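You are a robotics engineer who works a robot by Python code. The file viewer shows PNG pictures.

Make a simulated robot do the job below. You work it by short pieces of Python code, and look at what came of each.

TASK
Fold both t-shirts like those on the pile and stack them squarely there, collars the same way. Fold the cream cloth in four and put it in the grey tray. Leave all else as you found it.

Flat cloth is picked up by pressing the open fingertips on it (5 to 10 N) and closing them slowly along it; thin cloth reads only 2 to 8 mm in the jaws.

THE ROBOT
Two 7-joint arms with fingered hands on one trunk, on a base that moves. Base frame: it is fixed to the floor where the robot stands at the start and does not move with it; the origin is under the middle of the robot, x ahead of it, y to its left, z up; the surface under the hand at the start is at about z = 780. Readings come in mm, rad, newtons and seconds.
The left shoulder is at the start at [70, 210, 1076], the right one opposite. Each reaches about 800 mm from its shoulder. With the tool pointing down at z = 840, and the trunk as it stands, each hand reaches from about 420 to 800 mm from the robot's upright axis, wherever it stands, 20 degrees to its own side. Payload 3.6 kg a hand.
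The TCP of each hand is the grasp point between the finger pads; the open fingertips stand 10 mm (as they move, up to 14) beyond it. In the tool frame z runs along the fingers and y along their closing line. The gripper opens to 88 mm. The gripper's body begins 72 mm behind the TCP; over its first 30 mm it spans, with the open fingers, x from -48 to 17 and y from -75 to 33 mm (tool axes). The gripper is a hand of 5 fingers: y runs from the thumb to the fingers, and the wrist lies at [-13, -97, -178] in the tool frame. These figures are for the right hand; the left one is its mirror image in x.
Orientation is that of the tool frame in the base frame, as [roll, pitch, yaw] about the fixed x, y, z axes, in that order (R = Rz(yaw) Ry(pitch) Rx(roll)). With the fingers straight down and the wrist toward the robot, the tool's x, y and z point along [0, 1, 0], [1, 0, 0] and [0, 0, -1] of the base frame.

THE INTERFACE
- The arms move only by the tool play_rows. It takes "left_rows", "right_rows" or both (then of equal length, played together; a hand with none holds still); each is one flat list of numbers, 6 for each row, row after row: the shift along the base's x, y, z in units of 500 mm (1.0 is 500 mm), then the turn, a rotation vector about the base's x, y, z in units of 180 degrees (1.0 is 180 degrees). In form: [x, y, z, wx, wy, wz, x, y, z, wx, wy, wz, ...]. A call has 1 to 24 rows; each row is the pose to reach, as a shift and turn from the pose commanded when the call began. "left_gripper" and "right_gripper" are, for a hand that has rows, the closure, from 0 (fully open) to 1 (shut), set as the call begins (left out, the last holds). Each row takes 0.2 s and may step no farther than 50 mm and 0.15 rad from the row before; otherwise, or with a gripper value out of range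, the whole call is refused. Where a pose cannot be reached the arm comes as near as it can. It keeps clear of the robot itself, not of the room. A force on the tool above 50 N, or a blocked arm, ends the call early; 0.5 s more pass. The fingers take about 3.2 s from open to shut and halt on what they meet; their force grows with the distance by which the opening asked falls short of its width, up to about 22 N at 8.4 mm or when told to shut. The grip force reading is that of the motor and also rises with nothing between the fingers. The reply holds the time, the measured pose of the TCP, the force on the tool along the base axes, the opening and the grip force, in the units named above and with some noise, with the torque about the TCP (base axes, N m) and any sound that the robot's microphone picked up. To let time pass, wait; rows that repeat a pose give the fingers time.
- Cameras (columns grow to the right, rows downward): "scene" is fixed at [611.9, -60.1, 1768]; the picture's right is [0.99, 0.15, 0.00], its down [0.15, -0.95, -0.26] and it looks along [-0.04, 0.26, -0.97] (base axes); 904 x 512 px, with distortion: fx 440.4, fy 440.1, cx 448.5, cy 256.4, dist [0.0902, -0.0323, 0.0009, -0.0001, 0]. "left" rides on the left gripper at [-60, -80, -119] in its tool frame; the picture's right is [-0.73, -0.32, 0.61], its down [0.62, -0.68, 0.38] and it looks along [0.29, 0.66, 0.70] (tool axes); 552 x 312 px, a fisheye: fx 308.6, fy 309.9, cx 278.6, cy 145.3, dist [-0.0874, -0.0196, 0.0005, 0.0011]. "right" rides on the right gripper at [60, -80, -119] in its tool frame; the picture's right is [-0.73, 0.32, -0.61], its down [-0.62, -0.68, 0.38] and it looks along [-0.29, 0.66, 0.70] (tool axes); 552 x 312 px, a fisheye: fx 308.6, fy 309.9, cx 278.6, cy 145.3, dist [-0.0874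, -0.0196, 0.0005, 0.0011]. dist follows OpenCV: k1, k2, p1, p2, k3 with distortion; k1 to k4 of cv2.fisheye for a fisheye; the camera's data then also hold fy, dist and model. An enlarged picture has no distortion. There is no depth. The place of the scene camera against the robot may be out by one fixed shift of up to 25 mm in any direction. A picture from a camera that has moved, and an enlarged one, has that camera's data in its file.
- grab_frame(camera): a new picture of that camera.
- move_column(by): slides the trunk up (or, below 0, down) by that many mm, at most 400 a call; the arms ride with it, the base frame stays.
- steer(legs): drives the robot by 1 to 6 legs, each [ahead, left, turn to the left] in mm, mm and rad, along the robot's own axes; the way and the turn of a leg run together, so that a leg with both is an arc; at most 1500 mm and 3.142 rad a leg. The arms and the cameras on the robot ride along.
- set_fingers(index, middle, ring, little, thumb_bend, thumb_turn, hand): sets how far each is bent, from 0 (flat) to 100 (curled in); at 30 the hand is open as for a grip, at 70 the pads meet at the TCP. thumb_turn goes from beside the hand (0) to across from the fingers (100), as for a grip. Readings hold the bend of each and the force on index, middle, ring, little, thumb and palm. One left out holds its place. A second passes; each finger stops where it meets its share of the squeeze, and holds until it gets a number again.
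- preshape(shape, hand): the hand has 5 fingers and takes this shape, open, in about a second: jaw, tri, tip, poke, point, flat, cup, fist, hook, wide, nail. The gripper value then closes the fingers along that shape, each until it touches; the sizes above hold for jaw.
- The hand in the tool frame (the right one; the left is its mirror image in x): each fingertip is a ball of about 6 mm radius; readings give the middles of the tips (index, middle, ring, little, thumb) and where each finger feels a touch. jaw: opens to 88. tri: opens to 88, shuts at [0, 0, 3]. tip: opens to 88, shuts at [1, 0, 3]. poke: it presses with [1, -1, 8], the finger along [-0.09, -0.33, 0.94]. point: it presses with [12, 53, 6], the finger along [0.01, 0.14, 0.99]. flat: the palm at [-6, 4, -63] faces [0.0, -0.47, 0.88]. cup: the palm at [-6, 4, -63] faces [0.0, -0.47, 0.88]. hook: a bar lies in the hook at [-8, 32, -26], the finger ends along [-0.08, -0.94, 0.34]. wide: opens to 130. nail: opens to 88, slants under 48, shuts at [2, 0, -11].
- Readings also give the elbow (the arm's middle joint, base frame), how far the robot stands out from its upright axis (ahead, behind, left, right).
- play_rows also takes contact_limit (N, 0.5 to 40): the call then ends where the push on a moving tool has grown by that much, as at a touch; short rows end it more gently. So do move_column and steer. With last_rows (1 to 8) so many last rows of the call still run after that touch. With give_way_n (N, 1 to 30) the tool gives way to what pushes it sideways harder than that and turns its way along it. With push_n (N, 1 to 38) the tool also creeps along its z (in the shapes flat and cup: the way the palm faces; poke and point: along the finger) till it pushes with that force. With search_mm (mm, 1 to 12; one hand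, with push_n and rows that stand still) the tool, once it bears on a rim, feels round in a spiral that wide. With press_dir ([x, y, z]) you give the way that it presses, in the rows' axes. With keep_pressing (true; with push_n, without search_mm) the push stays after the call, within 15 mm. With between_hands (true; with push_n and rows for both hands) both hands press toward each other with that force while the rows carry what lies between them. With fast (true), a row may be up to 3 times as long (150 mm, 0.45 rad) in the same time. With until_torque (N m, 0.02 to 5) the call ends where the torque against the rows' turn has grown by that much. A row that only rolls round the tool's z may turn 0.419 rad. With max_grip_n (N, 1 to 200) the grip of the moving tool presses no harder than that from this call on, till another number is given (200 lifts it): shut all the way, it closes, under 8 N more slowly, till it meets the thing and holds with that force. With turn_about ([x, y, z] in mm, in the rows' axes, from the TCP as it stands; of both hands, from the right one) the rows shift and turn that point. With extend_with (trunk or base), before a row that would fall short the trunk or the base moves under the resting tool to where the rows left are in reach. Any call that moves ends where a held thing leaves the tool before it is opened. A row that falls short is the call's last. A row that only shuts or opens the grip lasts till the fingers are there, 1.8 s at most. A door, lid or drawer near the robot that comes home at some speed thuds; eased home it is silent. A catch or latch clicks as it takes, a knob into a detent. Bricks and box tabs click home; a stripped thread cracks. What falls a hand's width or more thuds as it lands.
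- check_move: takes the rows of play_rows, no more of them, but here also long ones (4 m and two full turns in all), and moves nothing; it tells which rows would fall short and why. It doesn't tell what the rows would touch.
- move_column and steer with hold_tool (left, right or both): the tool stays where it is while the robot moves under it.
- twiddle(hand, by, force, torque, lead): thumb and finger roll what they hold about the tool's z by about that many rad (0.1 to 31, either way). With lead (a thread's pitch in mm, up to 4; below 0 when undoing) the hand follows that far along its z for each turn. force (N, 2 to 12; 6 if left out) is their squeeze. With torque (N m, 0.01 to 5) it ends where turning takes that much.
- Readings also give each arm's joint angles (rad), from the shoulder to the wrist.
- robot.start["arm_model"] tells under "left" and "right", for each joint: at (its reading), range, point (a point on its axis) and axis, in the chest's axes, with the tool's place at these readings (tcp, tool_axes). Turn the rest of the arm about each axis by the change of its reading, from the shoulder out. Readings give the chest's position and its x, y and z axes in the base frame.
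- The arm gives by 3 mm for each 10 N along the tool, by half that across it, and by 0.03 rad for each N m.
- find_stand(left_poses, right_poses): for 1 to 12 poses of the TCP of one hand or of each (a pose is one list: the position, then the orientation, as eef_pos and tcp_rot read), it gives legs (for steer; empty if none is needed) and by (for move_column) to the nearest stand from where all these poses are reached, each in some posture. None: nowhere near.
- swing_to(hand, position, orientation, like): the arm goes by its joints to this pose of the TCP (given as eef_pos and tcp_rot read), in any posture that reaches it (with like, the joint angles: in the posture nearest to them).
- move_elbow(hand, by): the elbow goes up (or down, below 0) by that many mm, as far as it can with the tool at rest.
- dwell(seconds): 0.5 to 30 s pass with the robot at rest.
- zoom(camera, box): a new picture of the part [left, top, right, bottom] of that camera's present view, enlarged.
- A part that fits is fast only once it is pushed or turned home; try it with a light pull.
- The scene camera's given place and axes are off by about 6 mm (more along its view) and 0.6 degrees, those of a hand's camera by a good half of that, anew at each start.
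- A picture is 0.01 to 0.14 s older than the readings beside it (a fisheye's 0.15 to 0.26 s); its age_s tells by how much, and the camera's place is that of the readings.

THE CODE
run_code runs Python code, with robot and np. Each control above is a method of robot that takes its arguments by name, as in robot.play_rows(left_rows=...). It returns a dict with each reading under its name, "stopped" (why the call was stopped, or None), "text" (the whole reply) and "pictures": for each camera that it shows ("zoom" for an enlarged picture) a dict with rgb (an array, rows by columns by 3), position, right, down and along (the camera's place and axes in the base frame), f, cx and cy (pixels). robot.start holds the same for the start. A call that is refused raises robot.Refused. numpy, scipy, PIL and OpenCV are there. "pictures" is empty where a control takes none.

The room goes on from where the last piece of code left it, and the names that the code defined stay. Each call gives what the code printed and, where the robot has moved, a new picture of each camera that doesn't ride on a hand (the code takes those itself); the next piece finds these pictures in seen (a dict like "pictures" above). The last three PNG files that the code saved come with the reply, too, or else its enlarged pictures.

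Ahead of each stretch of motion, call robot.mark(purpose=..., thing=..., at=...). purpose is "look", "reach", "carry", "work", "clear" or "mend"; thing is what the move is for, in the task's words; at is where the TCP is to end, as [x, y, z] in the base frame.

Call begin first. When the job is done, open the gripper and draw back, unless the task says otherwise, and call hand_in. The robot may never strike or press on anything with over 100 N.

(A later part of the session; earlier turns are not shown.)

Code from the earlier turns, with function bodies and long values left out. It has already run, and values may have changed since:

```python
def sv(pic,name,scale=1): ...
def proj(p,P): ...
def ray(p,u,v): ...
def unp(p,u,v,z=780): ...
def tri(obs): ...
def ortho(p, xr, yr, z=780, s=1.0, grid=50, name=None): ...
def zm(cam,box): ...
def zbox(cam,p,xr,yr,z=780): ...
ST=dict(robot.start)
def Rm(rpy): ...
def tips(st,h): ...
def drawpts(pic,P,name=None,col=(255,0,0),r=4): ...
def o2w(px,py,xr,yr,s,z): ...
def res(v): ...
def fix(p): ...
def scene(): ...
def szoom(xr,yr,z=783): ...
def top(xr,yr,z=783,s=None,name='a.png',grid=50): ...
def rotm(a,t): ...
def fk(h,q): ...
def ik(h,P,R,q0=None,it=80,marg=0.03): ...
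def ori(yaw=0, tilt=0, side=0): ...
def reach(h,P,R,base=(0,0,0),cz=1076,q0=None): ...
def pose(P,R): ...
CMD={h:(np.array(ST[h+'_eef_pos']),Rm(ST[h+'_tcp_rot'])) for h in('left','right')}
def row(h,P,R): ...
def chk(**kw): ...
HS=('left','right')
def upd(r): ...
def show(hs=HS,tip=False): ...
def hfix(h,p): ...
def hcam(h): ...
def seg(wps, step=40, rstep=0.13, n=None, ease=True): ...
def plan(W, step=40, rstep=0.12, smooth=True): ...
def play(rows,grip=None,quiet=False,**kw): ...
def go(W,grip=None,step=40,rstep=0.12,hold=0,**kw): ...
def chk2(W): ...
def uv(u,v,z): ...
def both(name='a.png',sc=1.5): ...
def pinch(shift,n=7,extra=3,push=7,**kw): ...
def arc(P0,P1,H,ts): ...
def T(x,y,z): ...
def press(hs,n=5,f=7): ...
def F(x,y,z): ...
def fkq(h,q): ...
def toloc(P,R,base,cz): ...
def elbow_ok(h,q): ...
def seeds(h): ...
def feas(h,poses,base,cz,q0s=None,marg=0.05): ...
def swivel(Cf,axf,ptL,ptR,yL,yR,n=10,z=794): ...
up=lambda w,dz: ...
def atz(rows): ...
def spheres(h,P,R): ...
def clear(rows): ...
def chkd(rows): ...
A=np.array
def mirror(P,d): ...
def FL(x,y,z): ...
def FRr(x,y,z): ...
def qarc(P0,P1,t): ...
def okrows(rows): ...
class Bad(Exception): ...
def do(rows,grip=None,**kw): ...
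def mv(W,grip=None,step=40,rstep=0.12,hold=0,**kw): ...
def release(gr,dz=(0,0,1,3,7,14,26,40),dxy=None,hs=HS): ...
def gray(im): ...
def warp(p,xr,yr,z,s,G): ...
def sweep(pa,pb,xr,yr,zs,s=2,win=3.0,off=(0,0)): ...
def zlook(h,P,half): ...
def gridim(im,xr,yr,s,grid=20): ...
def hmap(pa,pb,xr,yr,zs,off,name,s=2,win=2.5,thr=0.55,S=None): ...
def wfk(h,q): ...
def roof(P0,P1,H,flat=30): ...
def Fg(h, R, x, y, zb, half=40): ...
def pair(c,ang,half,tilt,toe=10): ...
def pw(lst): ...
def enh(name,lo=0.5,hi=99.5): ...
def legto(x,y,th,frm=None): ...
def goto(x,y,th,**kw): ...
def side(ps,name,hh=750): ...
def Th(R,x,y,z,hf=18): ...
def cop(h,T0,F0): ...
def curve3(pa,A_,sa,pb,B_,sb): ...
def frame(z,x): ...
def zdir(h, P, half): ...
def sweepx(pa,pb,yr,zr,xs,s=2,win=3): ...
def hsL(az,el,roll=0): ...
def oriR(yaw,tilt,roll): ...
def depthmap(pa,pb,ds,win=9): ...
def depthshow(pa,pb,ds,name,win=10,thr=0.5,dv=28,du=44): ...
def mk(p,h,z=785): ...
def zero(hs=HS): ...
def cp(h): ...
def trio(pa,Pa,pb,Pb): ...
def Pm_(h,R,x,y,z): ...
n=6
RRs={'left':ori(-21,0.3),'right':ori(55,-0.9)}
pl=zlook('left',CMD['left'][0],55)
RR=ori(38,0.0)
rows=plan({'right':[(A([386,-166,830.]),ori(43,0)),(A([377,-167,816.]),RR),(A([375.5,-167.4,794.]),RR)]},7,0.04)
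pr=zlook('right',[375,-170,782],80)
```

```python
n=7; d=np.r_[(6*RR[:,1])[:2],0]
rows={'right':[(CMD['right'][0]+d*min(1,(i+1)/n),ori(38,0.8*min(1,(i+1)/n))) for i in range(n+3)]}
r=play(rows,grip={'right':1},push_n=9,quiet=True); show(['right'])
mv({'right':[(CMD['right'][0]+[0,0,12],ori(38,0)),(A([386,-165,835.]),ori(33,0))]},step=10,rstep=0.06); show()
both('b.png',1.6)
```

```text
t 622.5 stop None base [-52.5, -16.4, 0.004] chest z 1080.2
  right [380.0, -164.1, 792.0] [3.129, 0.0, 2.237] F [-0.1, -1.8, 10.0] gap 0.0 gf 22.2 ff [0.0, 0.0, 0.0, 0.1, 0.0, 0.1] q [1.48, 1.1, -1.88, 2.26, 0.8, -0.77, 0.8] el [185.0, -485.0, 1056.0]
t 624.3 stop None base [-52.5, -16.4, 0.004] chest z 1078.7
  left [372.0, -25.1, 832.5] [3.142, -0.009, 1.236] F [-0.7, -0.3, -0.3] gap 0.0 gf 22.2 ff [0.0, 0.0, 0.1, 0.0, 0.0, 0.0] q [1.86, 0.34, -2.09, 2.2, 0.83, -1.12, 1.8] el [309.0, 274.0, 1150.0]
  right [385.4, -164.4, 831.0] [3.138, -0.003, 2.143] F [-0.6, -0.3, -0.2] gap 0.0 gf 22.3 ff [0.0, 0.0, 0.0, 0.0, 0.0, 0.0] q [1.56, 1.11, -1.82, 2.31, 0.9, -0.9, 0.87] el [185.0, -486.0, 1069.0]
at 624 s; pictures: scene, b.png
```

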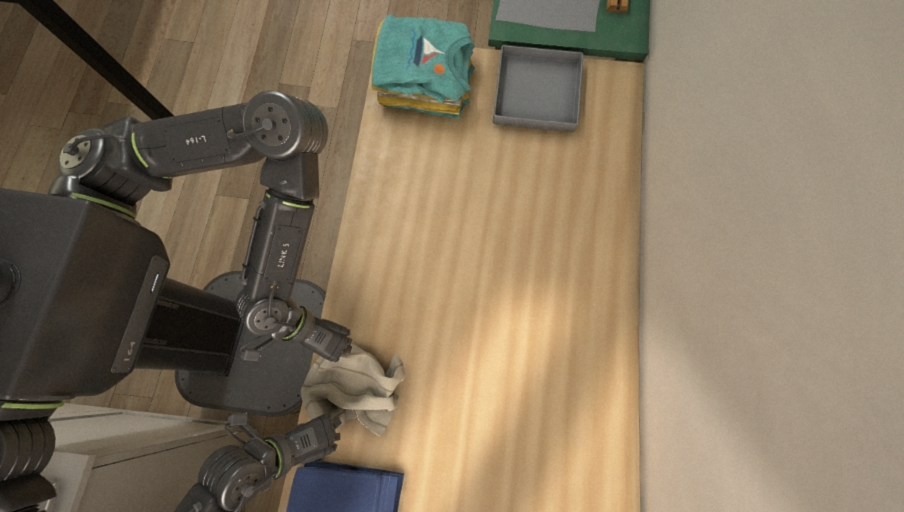

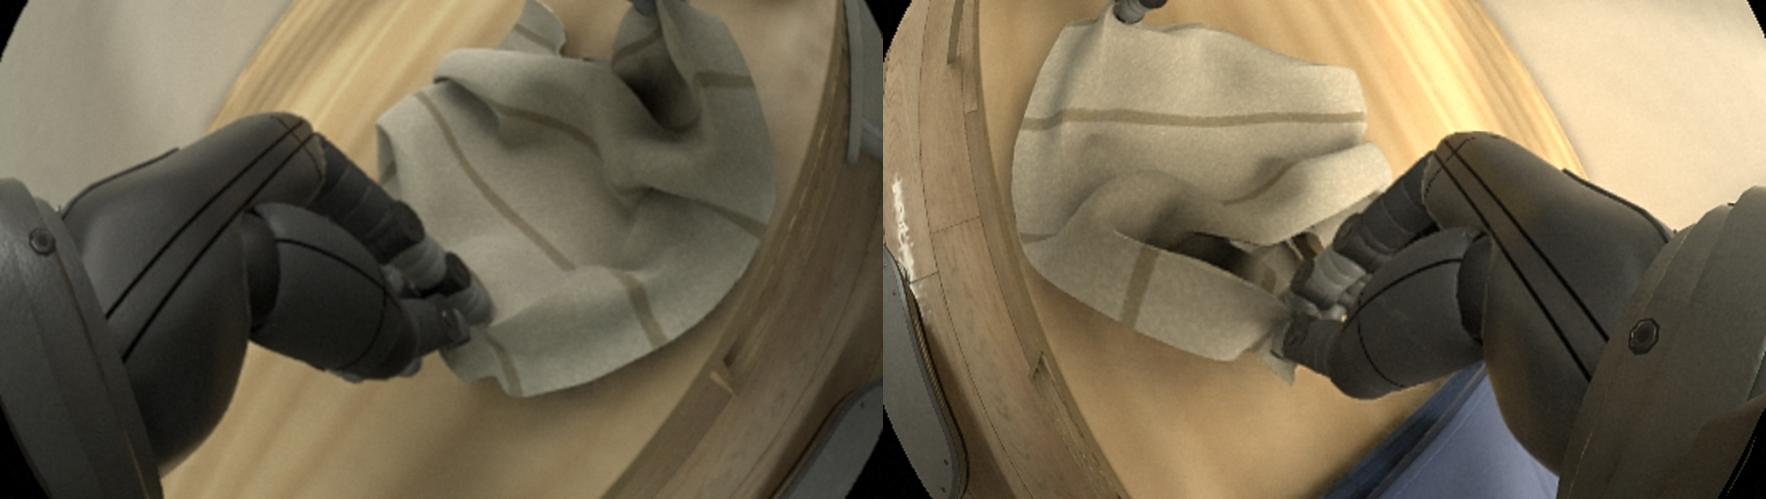

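```python
robot.mark(purpose='carry',thing='cream cloth, lift by two corners to spread it',at=[490,-110,1025])
W={'left':[(A([392,5,885.]),ori(-14,0)),(A([440,45,960.]),ori(-8,2)),(A([490,80,1025.]),ori(-4,5))],
   'right':[(A([400,-160,885.]),ori(22,0)),(A([443,-137,960.]),ori(11,2)),(A([490,-110,1025.]),ori(4,5))]}
rows=plan(W,18,0.07); chkd(rows); do(rows); show()
both('b.png',1.6); side([szoom((350,650),(-200,170),900)],'a.png',800)
```

```text
every row is in reach
rows 14 clear (np.float64(46.9), 13)
t 628.2 stop None base [-52.5, -16.5, 0.004] chest z 1078.8
  left [490.4, 81.2, 1024.7] [3.054, 0.0, 1.508] F [-0.3, 0.3, -1.0] gap 0.0 gf 21.7 ff [0.0, 0.1, 0.0, 0.0, 0.0, 0.0] q [2.2, 0.64, -1.96, 1.94, 1.33, -1.15, 1.31] el [237.0, 357.0, 1225.0]
  right [491.1, -109.8, 1025.4] [3.056, 0.0, 1.641] F [-0.2, -0.5, 0.5] gap 0.0 gf 22.1 ff [0.0, 0.0, 0.1, 0.0, 0.1, 0.0] q [2.12, 0.67, -1.85, 1.94, 1.29, -1.22, 1.29] el [247.0, -392.0, 1207.0]
at 631 s; pictures: scene, b.png, a.png
```

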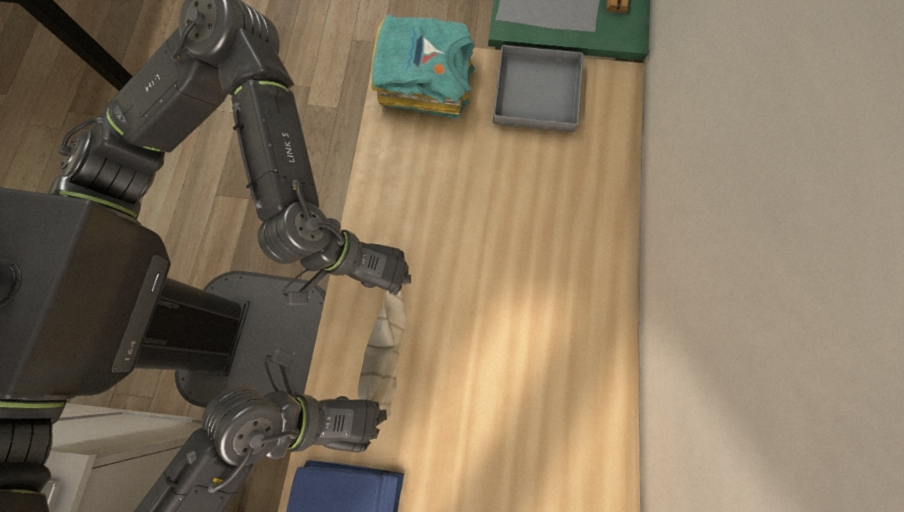

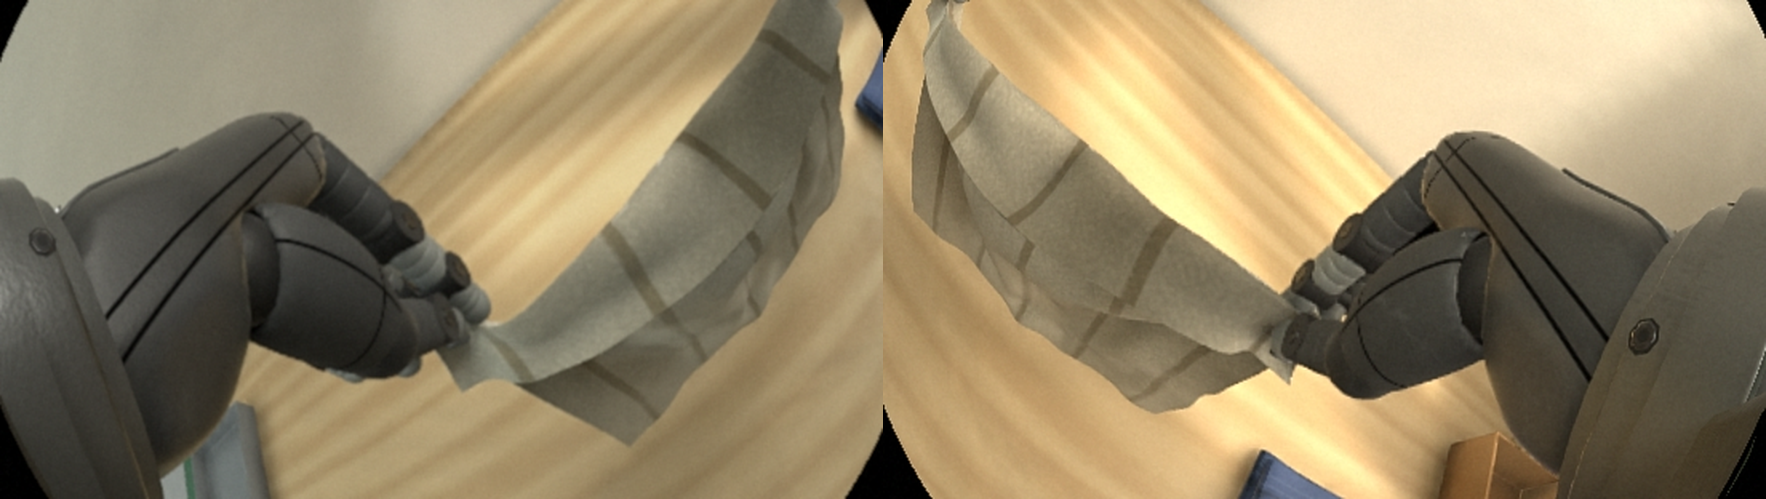

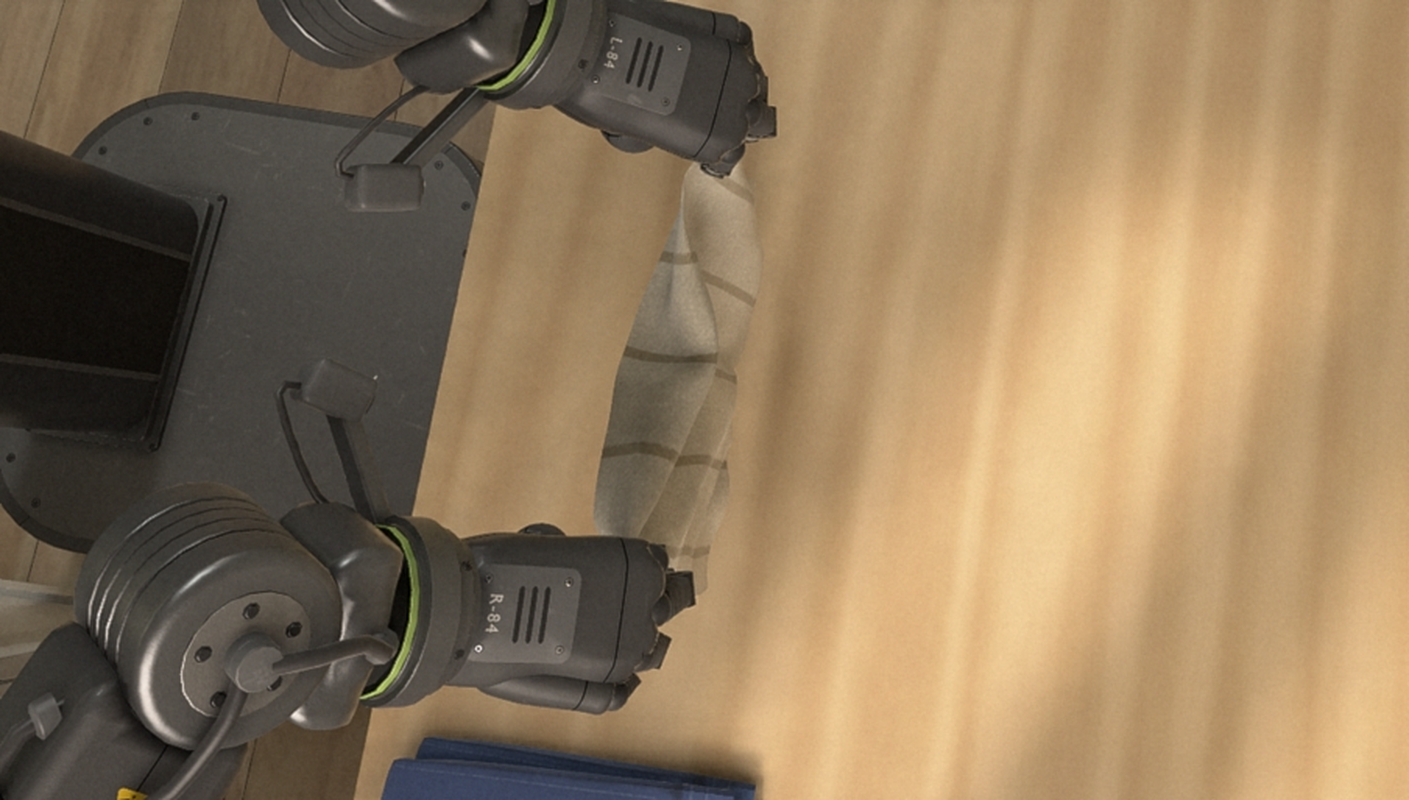

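```python
L=hcam('left'); Rr=hcam('right')
zl=hfix('left',zm('left',[240,0,552,312])); zr=hfix('right',zm('right',[0,0,312,312]))
side([zl,zr],'b.png',800); print(zl['rgb'].shape)
def T2(a,b): 
    X,e=tri([(L,a[0]/1.6,a[1]/1.6),(Rr,(b[0]-883)/1.6,b[1]/1.6)]); return X.round(0),round(e[0],1)
print('BL',T2((632,445),(914,212)))
print('s1 bottom',T2((657,417),(936,228)))
print('s3 bottom',T2((757,316),(1020,318)))
print('s2 top edge',T2((657,316),(951,138)))
print('s3 top edge',T2((767,205),(1010,222)))
print('s4 top edge',T2((830,82),(1127,305)))
```

```text
(552, 552, 3)
BL (array([473.,  99., 832.]), 0.1)
s1 bottom (array([481.,  77., 827.]), 1.2)
s3 bottom (array([489., -15., 820.]), 1.0)
s2 top edge (array([466.,  33., 987.]), 0.6)
s3 top edge (array([ 459.,  -16., 1001.]), 0.3)
s4 top edge (array([ 461.,  -63., 1015.]), 0.3)
at 637 s; pictures: b.png
```

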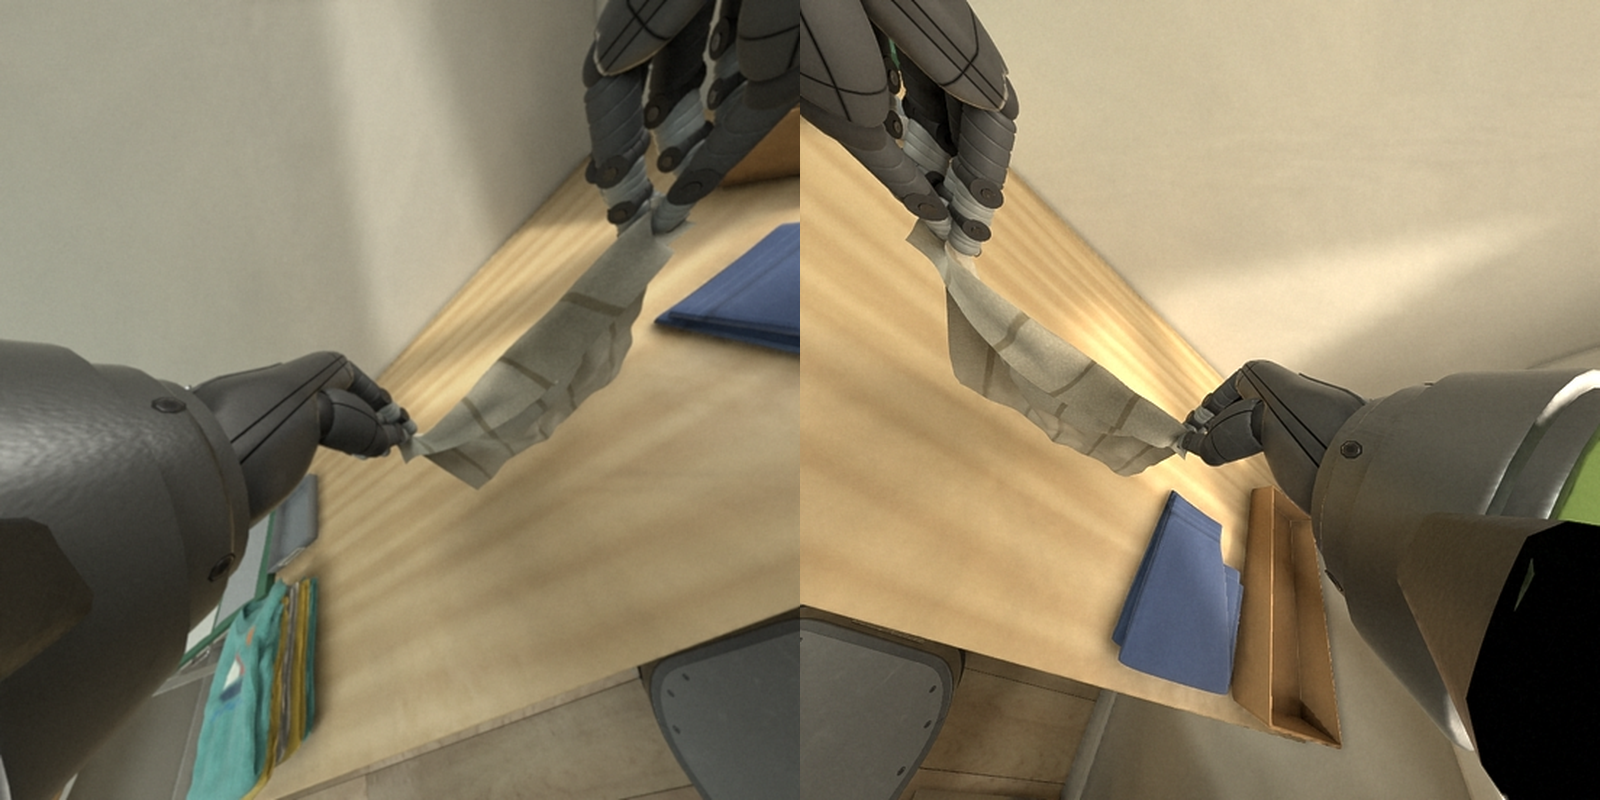

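```python
robot.mark(purpose='carry',thing='cream cloth',at=[450,170,1005])
mv(pw([pair([435,-16,1008],0,102,3,3)]),step=14,rstep=0.05); show()
r=goto(-35,270,0.0); show()
both('b.png',1.6)
```

```text
t 640.1 stop None base [-52.5, -16.5, 0.004] chest z 1078.3
  left [434.5, 85.3, 1007.4] [3.091, 0.002, 1.513] F [0.3, -0.9, -0.3] gap 0.0 gf 22.2 ff [0.0, 0.0, 0.0, 0.1, 0.0, 0.0] q [2.25, 0.7, -1.97, 2.15, 1.33, -1.2, 1.44] el [222.0, 373.0, 1228.0]
  right [434.7, -118.2, 1007.9] [3.093, 0.002, 1.623] F [0.6, -0.3, 0.9] gap 0.0 gf 21.7 ff [0.1, 0.0, 0.1, 0.1, 0.0, 0.0] q [2.26, 0.71, -1.99, 2.15, 1.33, -1.2, 1.44] el [221.0, -405.0, 1229.0]
t 643.0 stop None base [-30.6, 274.0, -0.002] chest z 1078.3
  left [453.0, 368.4, 1008.0] [3.091, 0.004, 1.504] F [-0.3, -0.4, -1.1] gap 0.0 gf 21.6 ff [0.1, 0.0, 0.0, 0.0, 0.1, 0.1] q [2.25, 0.7, -1.97, 2.15, 1.33, -1.2, 1.45] el [242.9, 658.0, 1228.0]
  right [451.8, 165.4, 1007.6] [3.093, 0.002, 1.614] F [-0.3, -0.2, 0.5] gap 0.0 gf 21.6 ff [0.0, 0.0, 0.1, 0.0, 0.1, 0.0] q [2.26, 0.71, -1.99, 2.15, 1.33, -1.2, 1.45] el [236.0, -120.0, 1229.0]
at 645 s; pictures: scene, b.png
```

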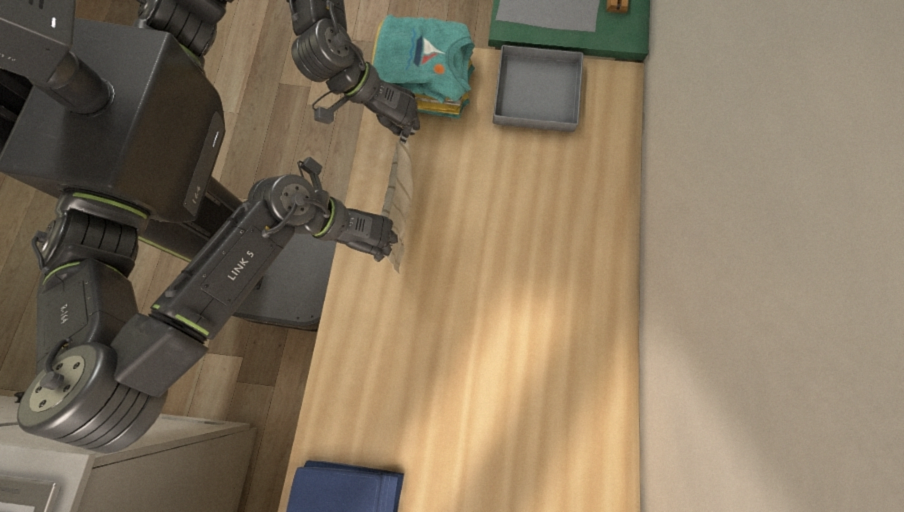

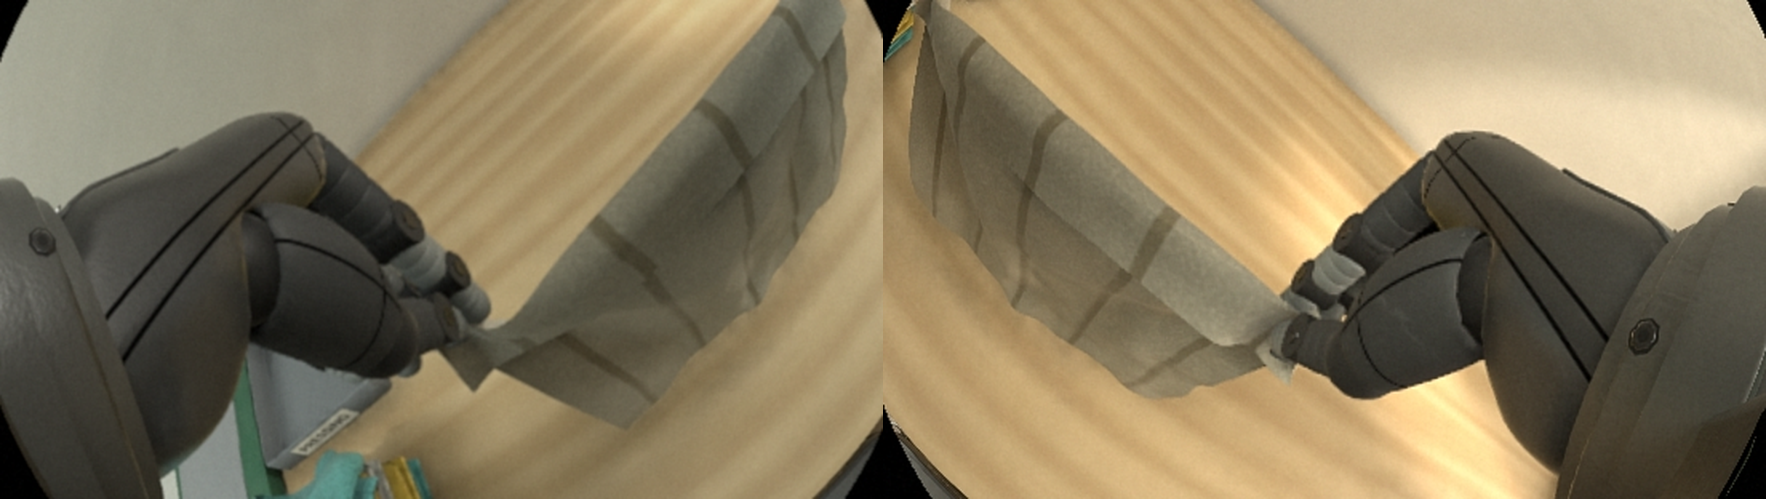

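```python
robot.mark(purpose='work',thing='cream cloth, spread and first fold',at=[555,165,795])
Hc=101.8
W=pw([pair([475,267,985],0,Hc,2,3),pair([525,267,946],0,Hc,0,3),pair([595,267,897],0,Hc,-2,3),pair([660,267,860],0,Hc,-2,3),pair([698,267,845],0,Hc,0,3)])
rows=plan(W,17,0.06); chkd(rows); do(rows); show()
both('b.png',1.6); top((430,780),(110,430),782,name='a.png',grid=25)
```

```text
every row is in reach
rows 18 clear (np.float64(55.7), 10)
t 650.6 stop None base [-30.6, 274.0, -0.002] chest z 1078.2
  left [698.3, 367.8, 845.0] [-3.138, 0.002, 1.518] F [-0.7, -0.5, -0.4] gap 0.0 gf 21.7 ff [0.1, 0.0, 0.1, 0.0, 0.0, 0.0] q [1.63, 0.21, -1.97, 0.84, 1.45, -0.8, 0.75] el [345.1, 519.0, 1086.0]
  right [698.2, 164.2, 844.5] [-3.14, -0.003, 1.627] F [0.1, -0.5, 0.6] gap 0.0 gf 21.9 ff [0.1, 0.1, 0.0, 0.1, 0.0, 0.1] q [1.64, 0.23, -1.97, 0.84, 1.46, -0.79, 0.73] el [343.0, 17.0, 1087.0]
ortho a.png (430, 780) (110, 430) s 3.125
at 654 s; pictures: scene, b.png, a.png
```

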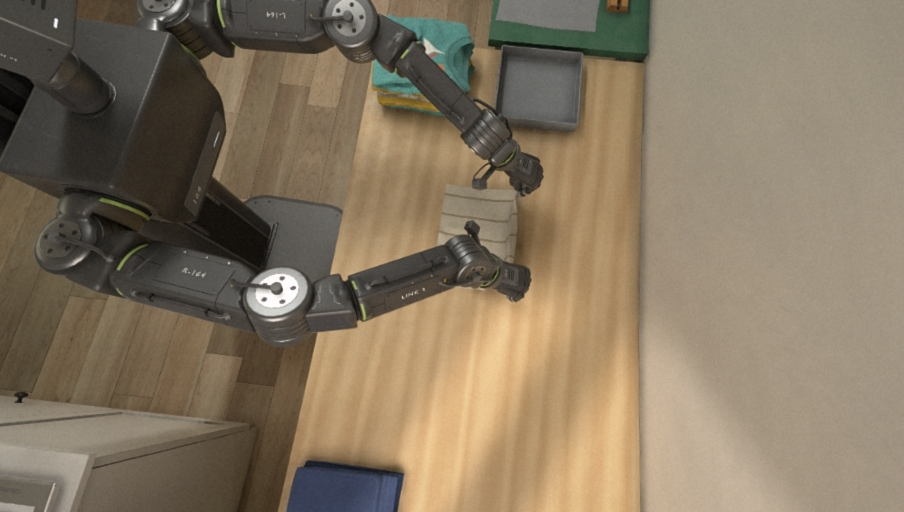

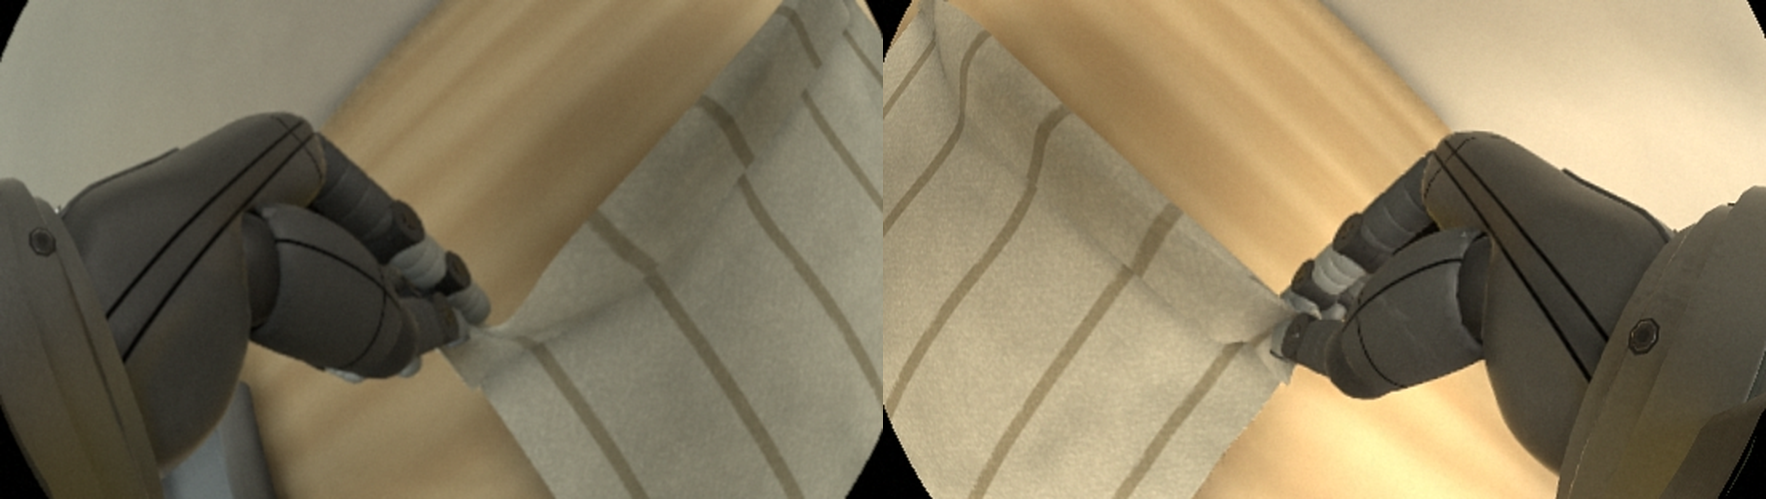

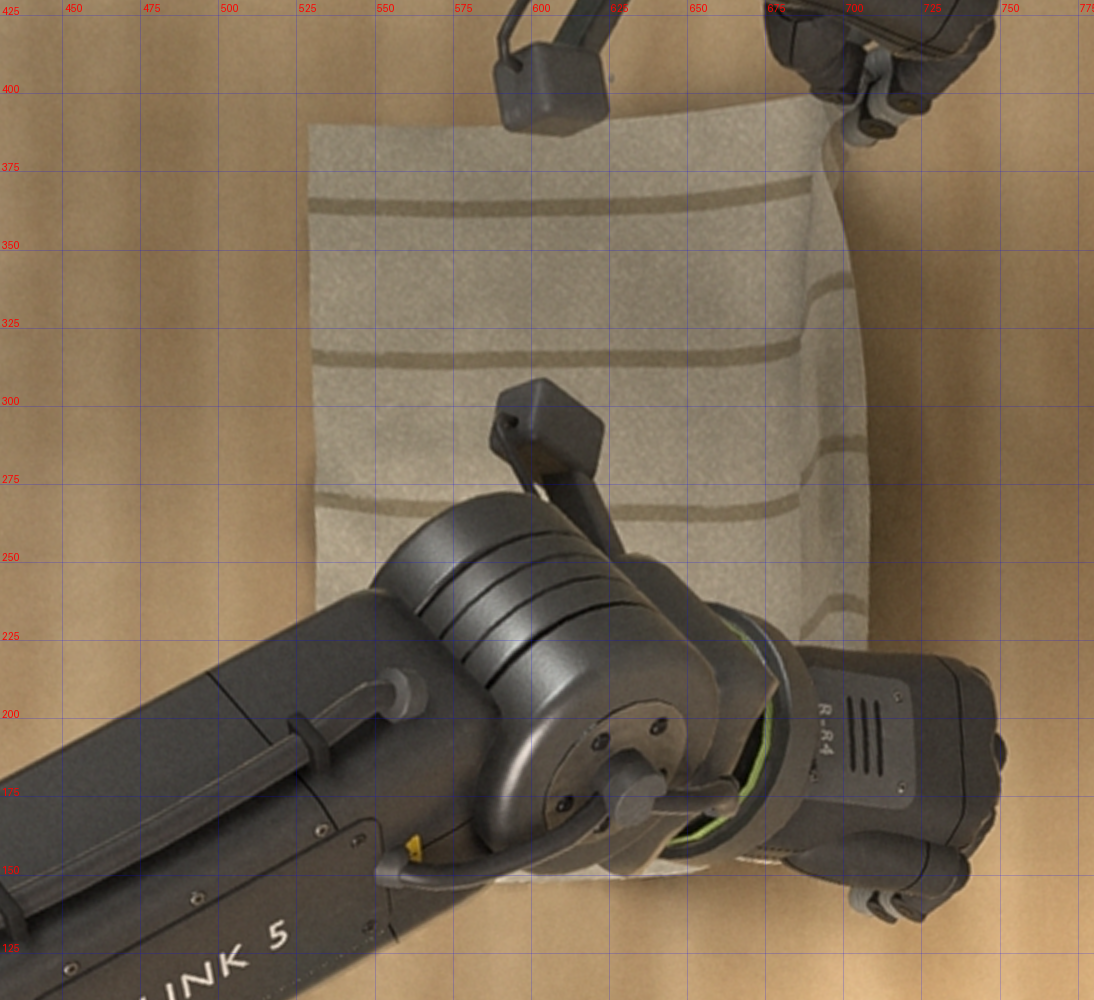

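```python
W=pw([pair([676,268,849],0.5,Hc,-4,3),pair([648,268.5,851],0.7,Hc,-9,3),pair([615,269,843],0.7,Hc,-14,3),pair([588,269,828],0.7,Hc-0.5,-18,3)])
rows=plan(W,11,0.05); chkd(rows); do(rows); show()
both('b.png',1.6); top((480,730),(120,420),782,name='a.png',grid=25)
```

```text
every row is in reach
rows 11 clear (np.float64(50.9), 10)
t 660.7 stop None base [-30.6, 274.0, -0.002] chest z 1078.3
  left [586.7, 370.8, 828.3] [-2.833, -0.005, 1.529] F [-0.3, -0.7, 0.3] gap 0.0 gf 22.2 ff [0.1, 0.0, 0.0, 0.0, 0.0, 0.1] q [1.72, 0.38, -1.99, 1.26, 1.54, -1.04, 0.89] el [333.0, 570.0, 1110.0]
  right [589.5, 167.4, 828.4] [-2.829, 0.003, 1.633] F [-0.2, -0.4, 0.0] gap 0.0 gf 22.1 ff [0.1, 0.0, 0.0, 0.0, 0.0, 0.0] q [1.71, 0.37, -1.99, 1.23, 1.56, -1.03, 0.84] el [331.0, -27.0, 1108.0]
ortho a.png (480, 730) (120, 420) s 3.333
at 662 s; pictures: scene, b.png, a.png
```

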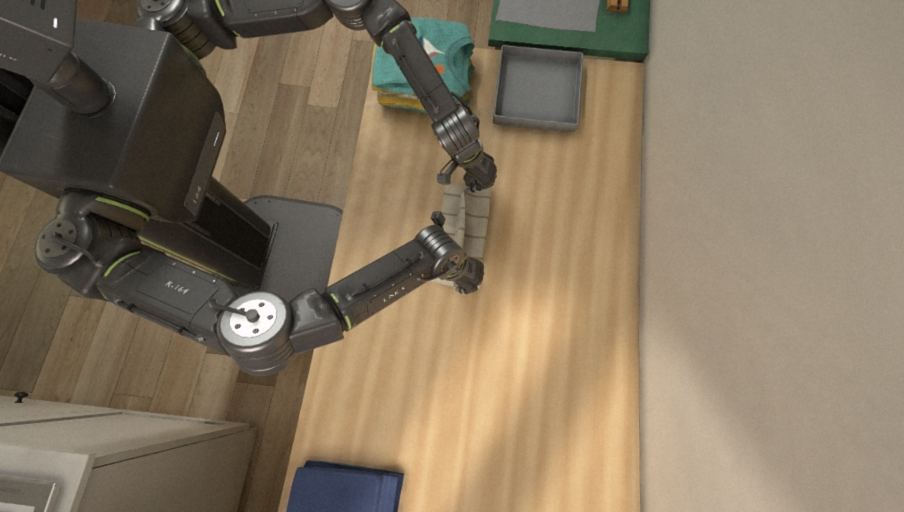

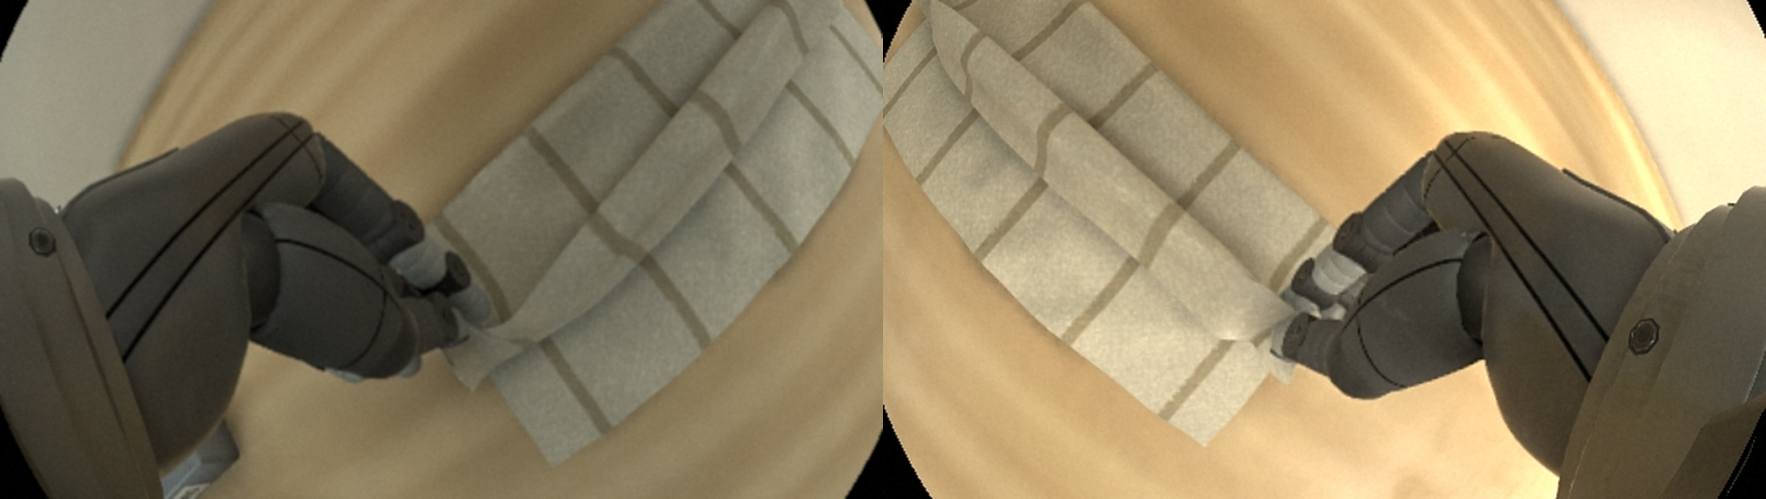

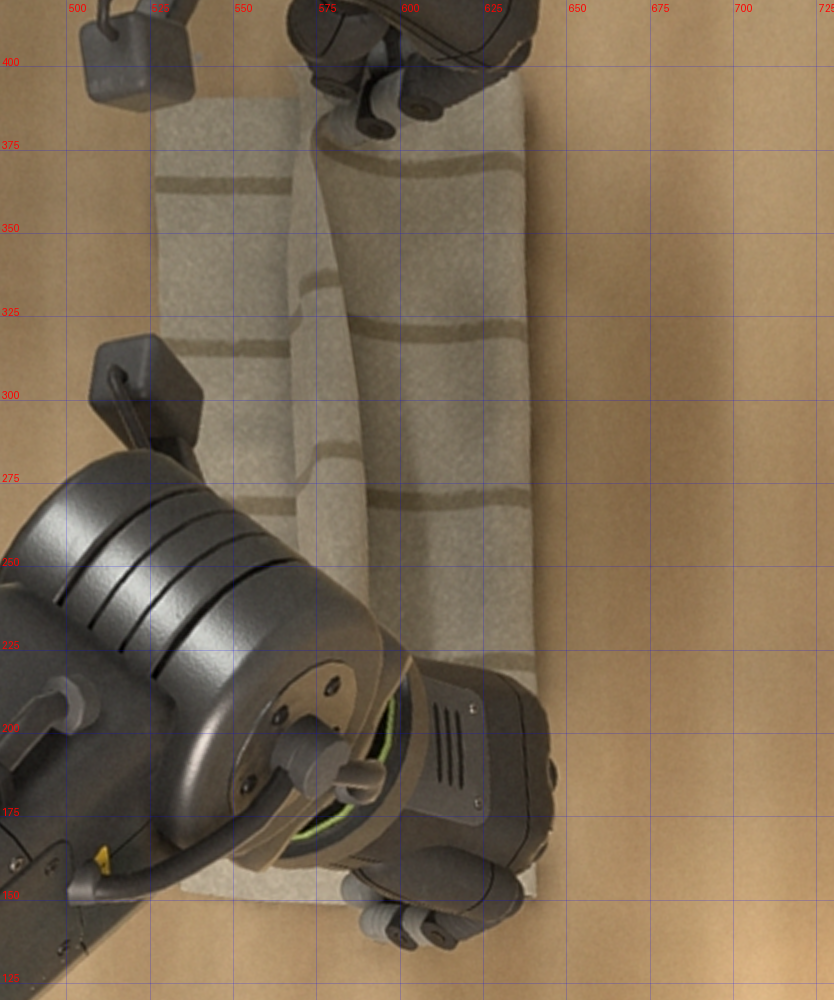

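```python
L=hcam('left'); Rr=hcam('right'); ps=szoom((480,730),(120,420),782)
print('s3 edge',T2((733,163),(1040,172)),'s3 top',T2((700,97),(1062,112)),'s3 fold',T2((615,50),(1157,68)),'s3 low edge',T2((795,250),(980,258)))
print('s2 edge',T2((640,258),(968,98)),'s2 top',T2((597,215),(975,40)),'s2 fold',T2((533,128),(1088,2)))
print('s4 edge',T2((805,52),(1137,262)),'s4 top',T2((775,0),(1180,208)))
print('corners low', unp(L,555/1.6,465/1.6,781).round(0), unp(Rr,(1207-883)/1.6,447/1.6,781).round(0))
pl=zlook('left',CMD['left'][0]+[0,-25,-15],75); pr=zlook('right',CMD['right'][0]+[0,25,-15],75)
side([pl,pr],'b.png',700)
```

```text
s3 edge (array([570., 269., 800.]), 1.1) s3 top (array([585., 270., 830.]), 0.0) s3 fold (array([635., 268., 793.]), 0.7) s3 low edge (array([532., 269., 791.]), 0.5)
s2 edge (array([568., 316., 802.]), 0.0) s2 top (array([579., 317., 832.]), 1.2) s2 fold (array([634., 315., 795.]), 0.8)
s4 edge (array([571., 221., 819.]), 0.6) s4 top (array([588., 221., 834.]), 0.6)
corners low [526. 390. 781.] [535. 153. 781.]
at 662 s; pictures: b.png
```

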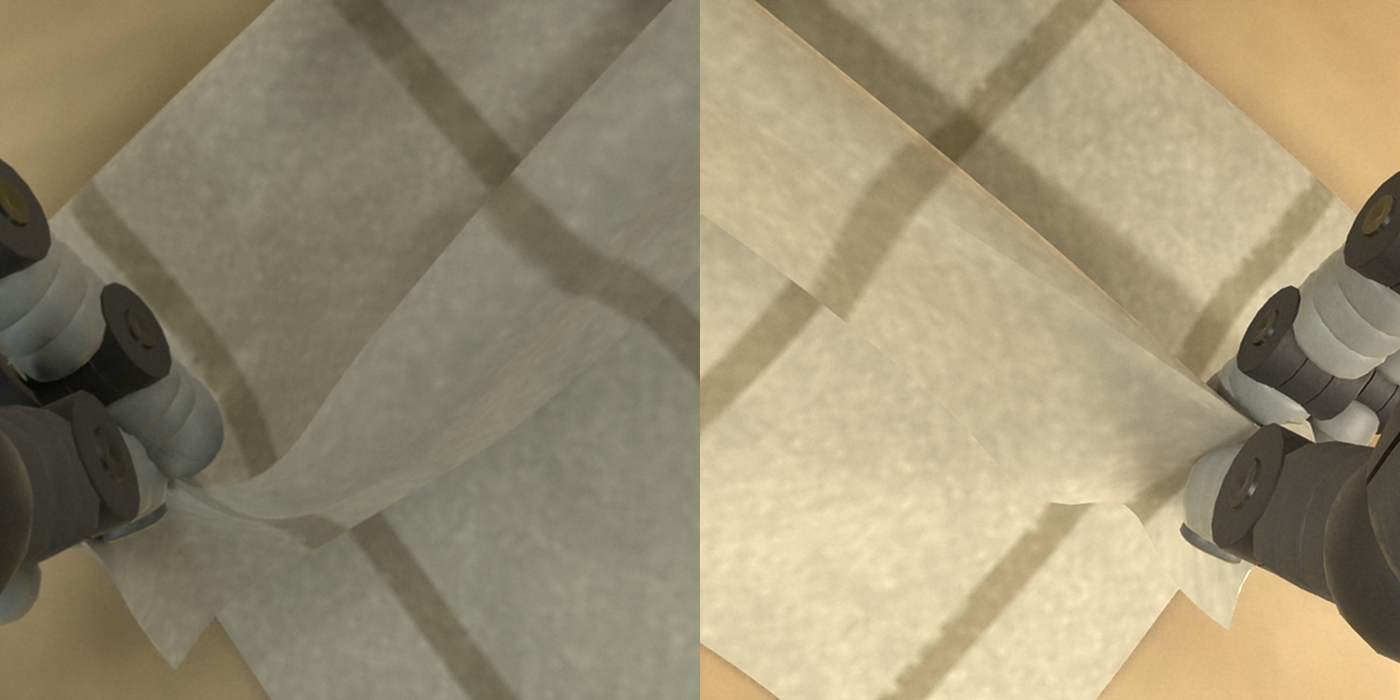

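```python
W=pw([pair([606,269,843],1.2,102.5,-19,7),pair([628,269,852],1.8,104,-20,12)])
rows=plan(W,8,0.04); do(rows); show()
both('b.png',1.6); top((480,730),(120,420),782,name='a.png',grid=25)
```

```text
t 664.7 stop None base [-30.6, 274.0, -0.002] chest z 1078.2
  left [625.0, 371.6, 851.3] [-2.796, 0.003, 1.397] F [-1.0, -1.6, -0.4] gap 0.0 gf 22.6 ff [0.0, 0.0, 0.0, 0.0, 0.0, 0.0] q [1.66, 0.27, -1.89, 0.93, 1.68, -1.12, 0.5] el [342.0, 536.0, 1098.0]
  right [630.6, 164.9, 851.7] [-2.796, 0.0, 1.81] F [-0.6, -0.4, -0.1] gap 0.0 gf 21.7 ff [0.0, 0.0, 0.1, 0.0, 0.1, 0.1] q [1.65, 0.24, -1.87, 0.85, 1.7, -1.13, 0.37] el [342.0, 13.0, 1094.0]
ortho a.png (480, 730) (120, 420) s 3.333
at 665 s; pictures: scene, b.png, a.png
```

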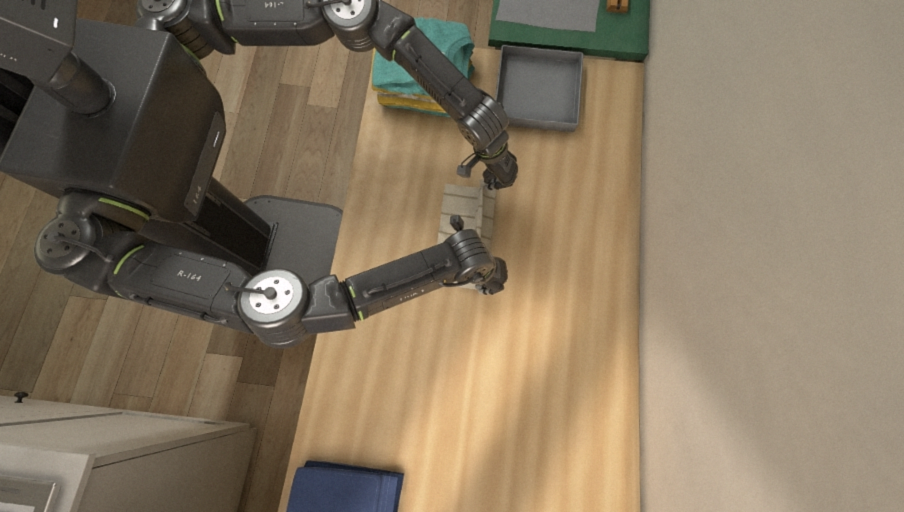

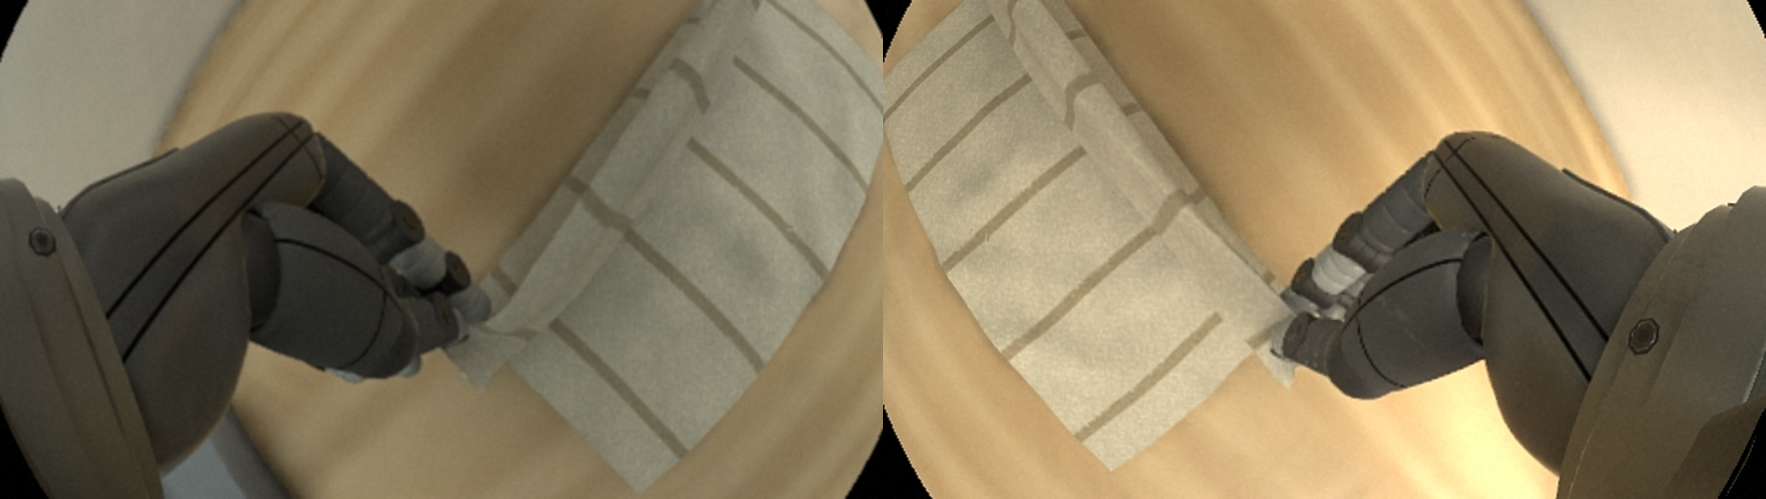

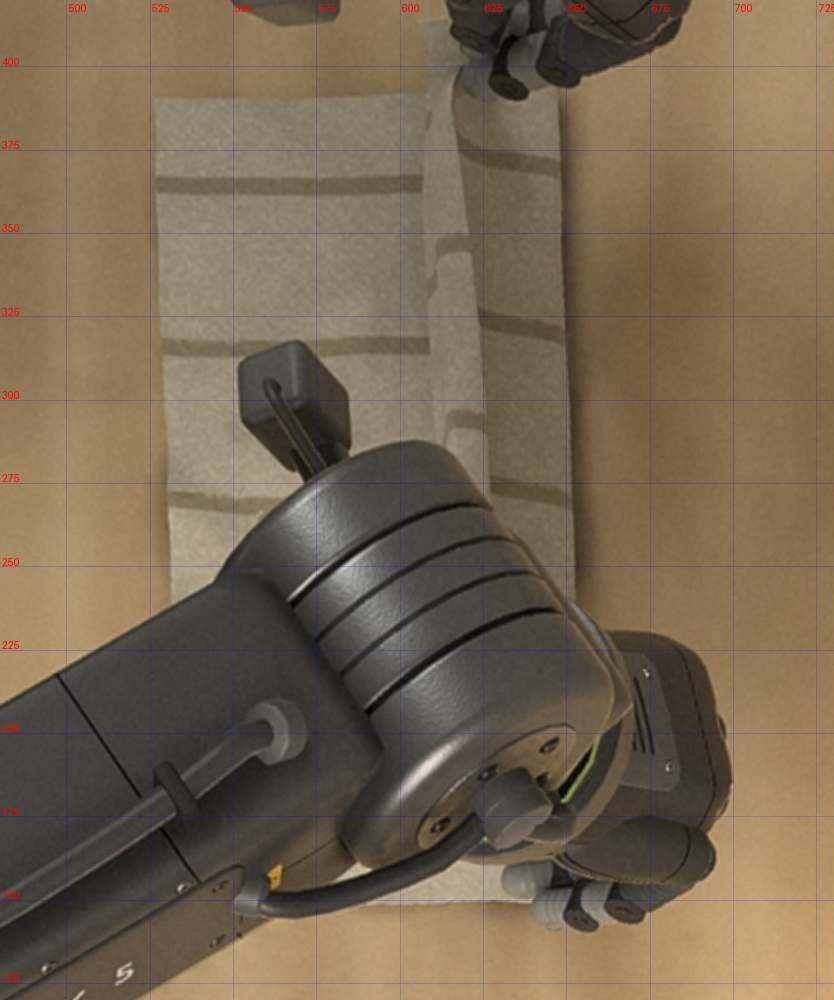

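```python
W=pw([pair([606,269.3,830],1.9,103.5,-17,10),pair([590,269.3,811],2,103.2,-12,8),pair([577,269.3,798],2,103,-5,6)])
rows=plan(W,8,0.04); do(rows); show(); zero()
both('b.png',1.6); top((480,730),(120,420),782,name='a.png',grid=25)
```

```text
t 667.6 stop None base [-30.6, 274.0, -0.002] chest z 1078.9
  left [573.5, 373.3, 798.6] [-3.047, -0.005, 1.499] F [0.5, -1.2, 0.7] gap 0.0 gf 22.3 ff [0.0, 0.0, 0.0, 0.0, 0.0, 0.1] q [1.74, 0.47, -2.12, 1.54, 1.15, -0.85, 1.26] el [324.0, 596.0, 1111.0]
  right [580.1, 166.5, 798.7] [-3.049, 0.003, 1.709] F [0.4, 0.4, 1.3] gap 0.0 gf 21.3 ff [0.0, 0.0, 0.1, 0.1, 0.0, 0.0] q [1.72, 0.47, -2.09, 1.5, 1.19, -0.81, 1.14] el [321.0, -56.0, 1106.0]
ortho a.png (480, 730) (120, 420) s 3.333
at 668 s; pictures: scene, b.png, a.png
```

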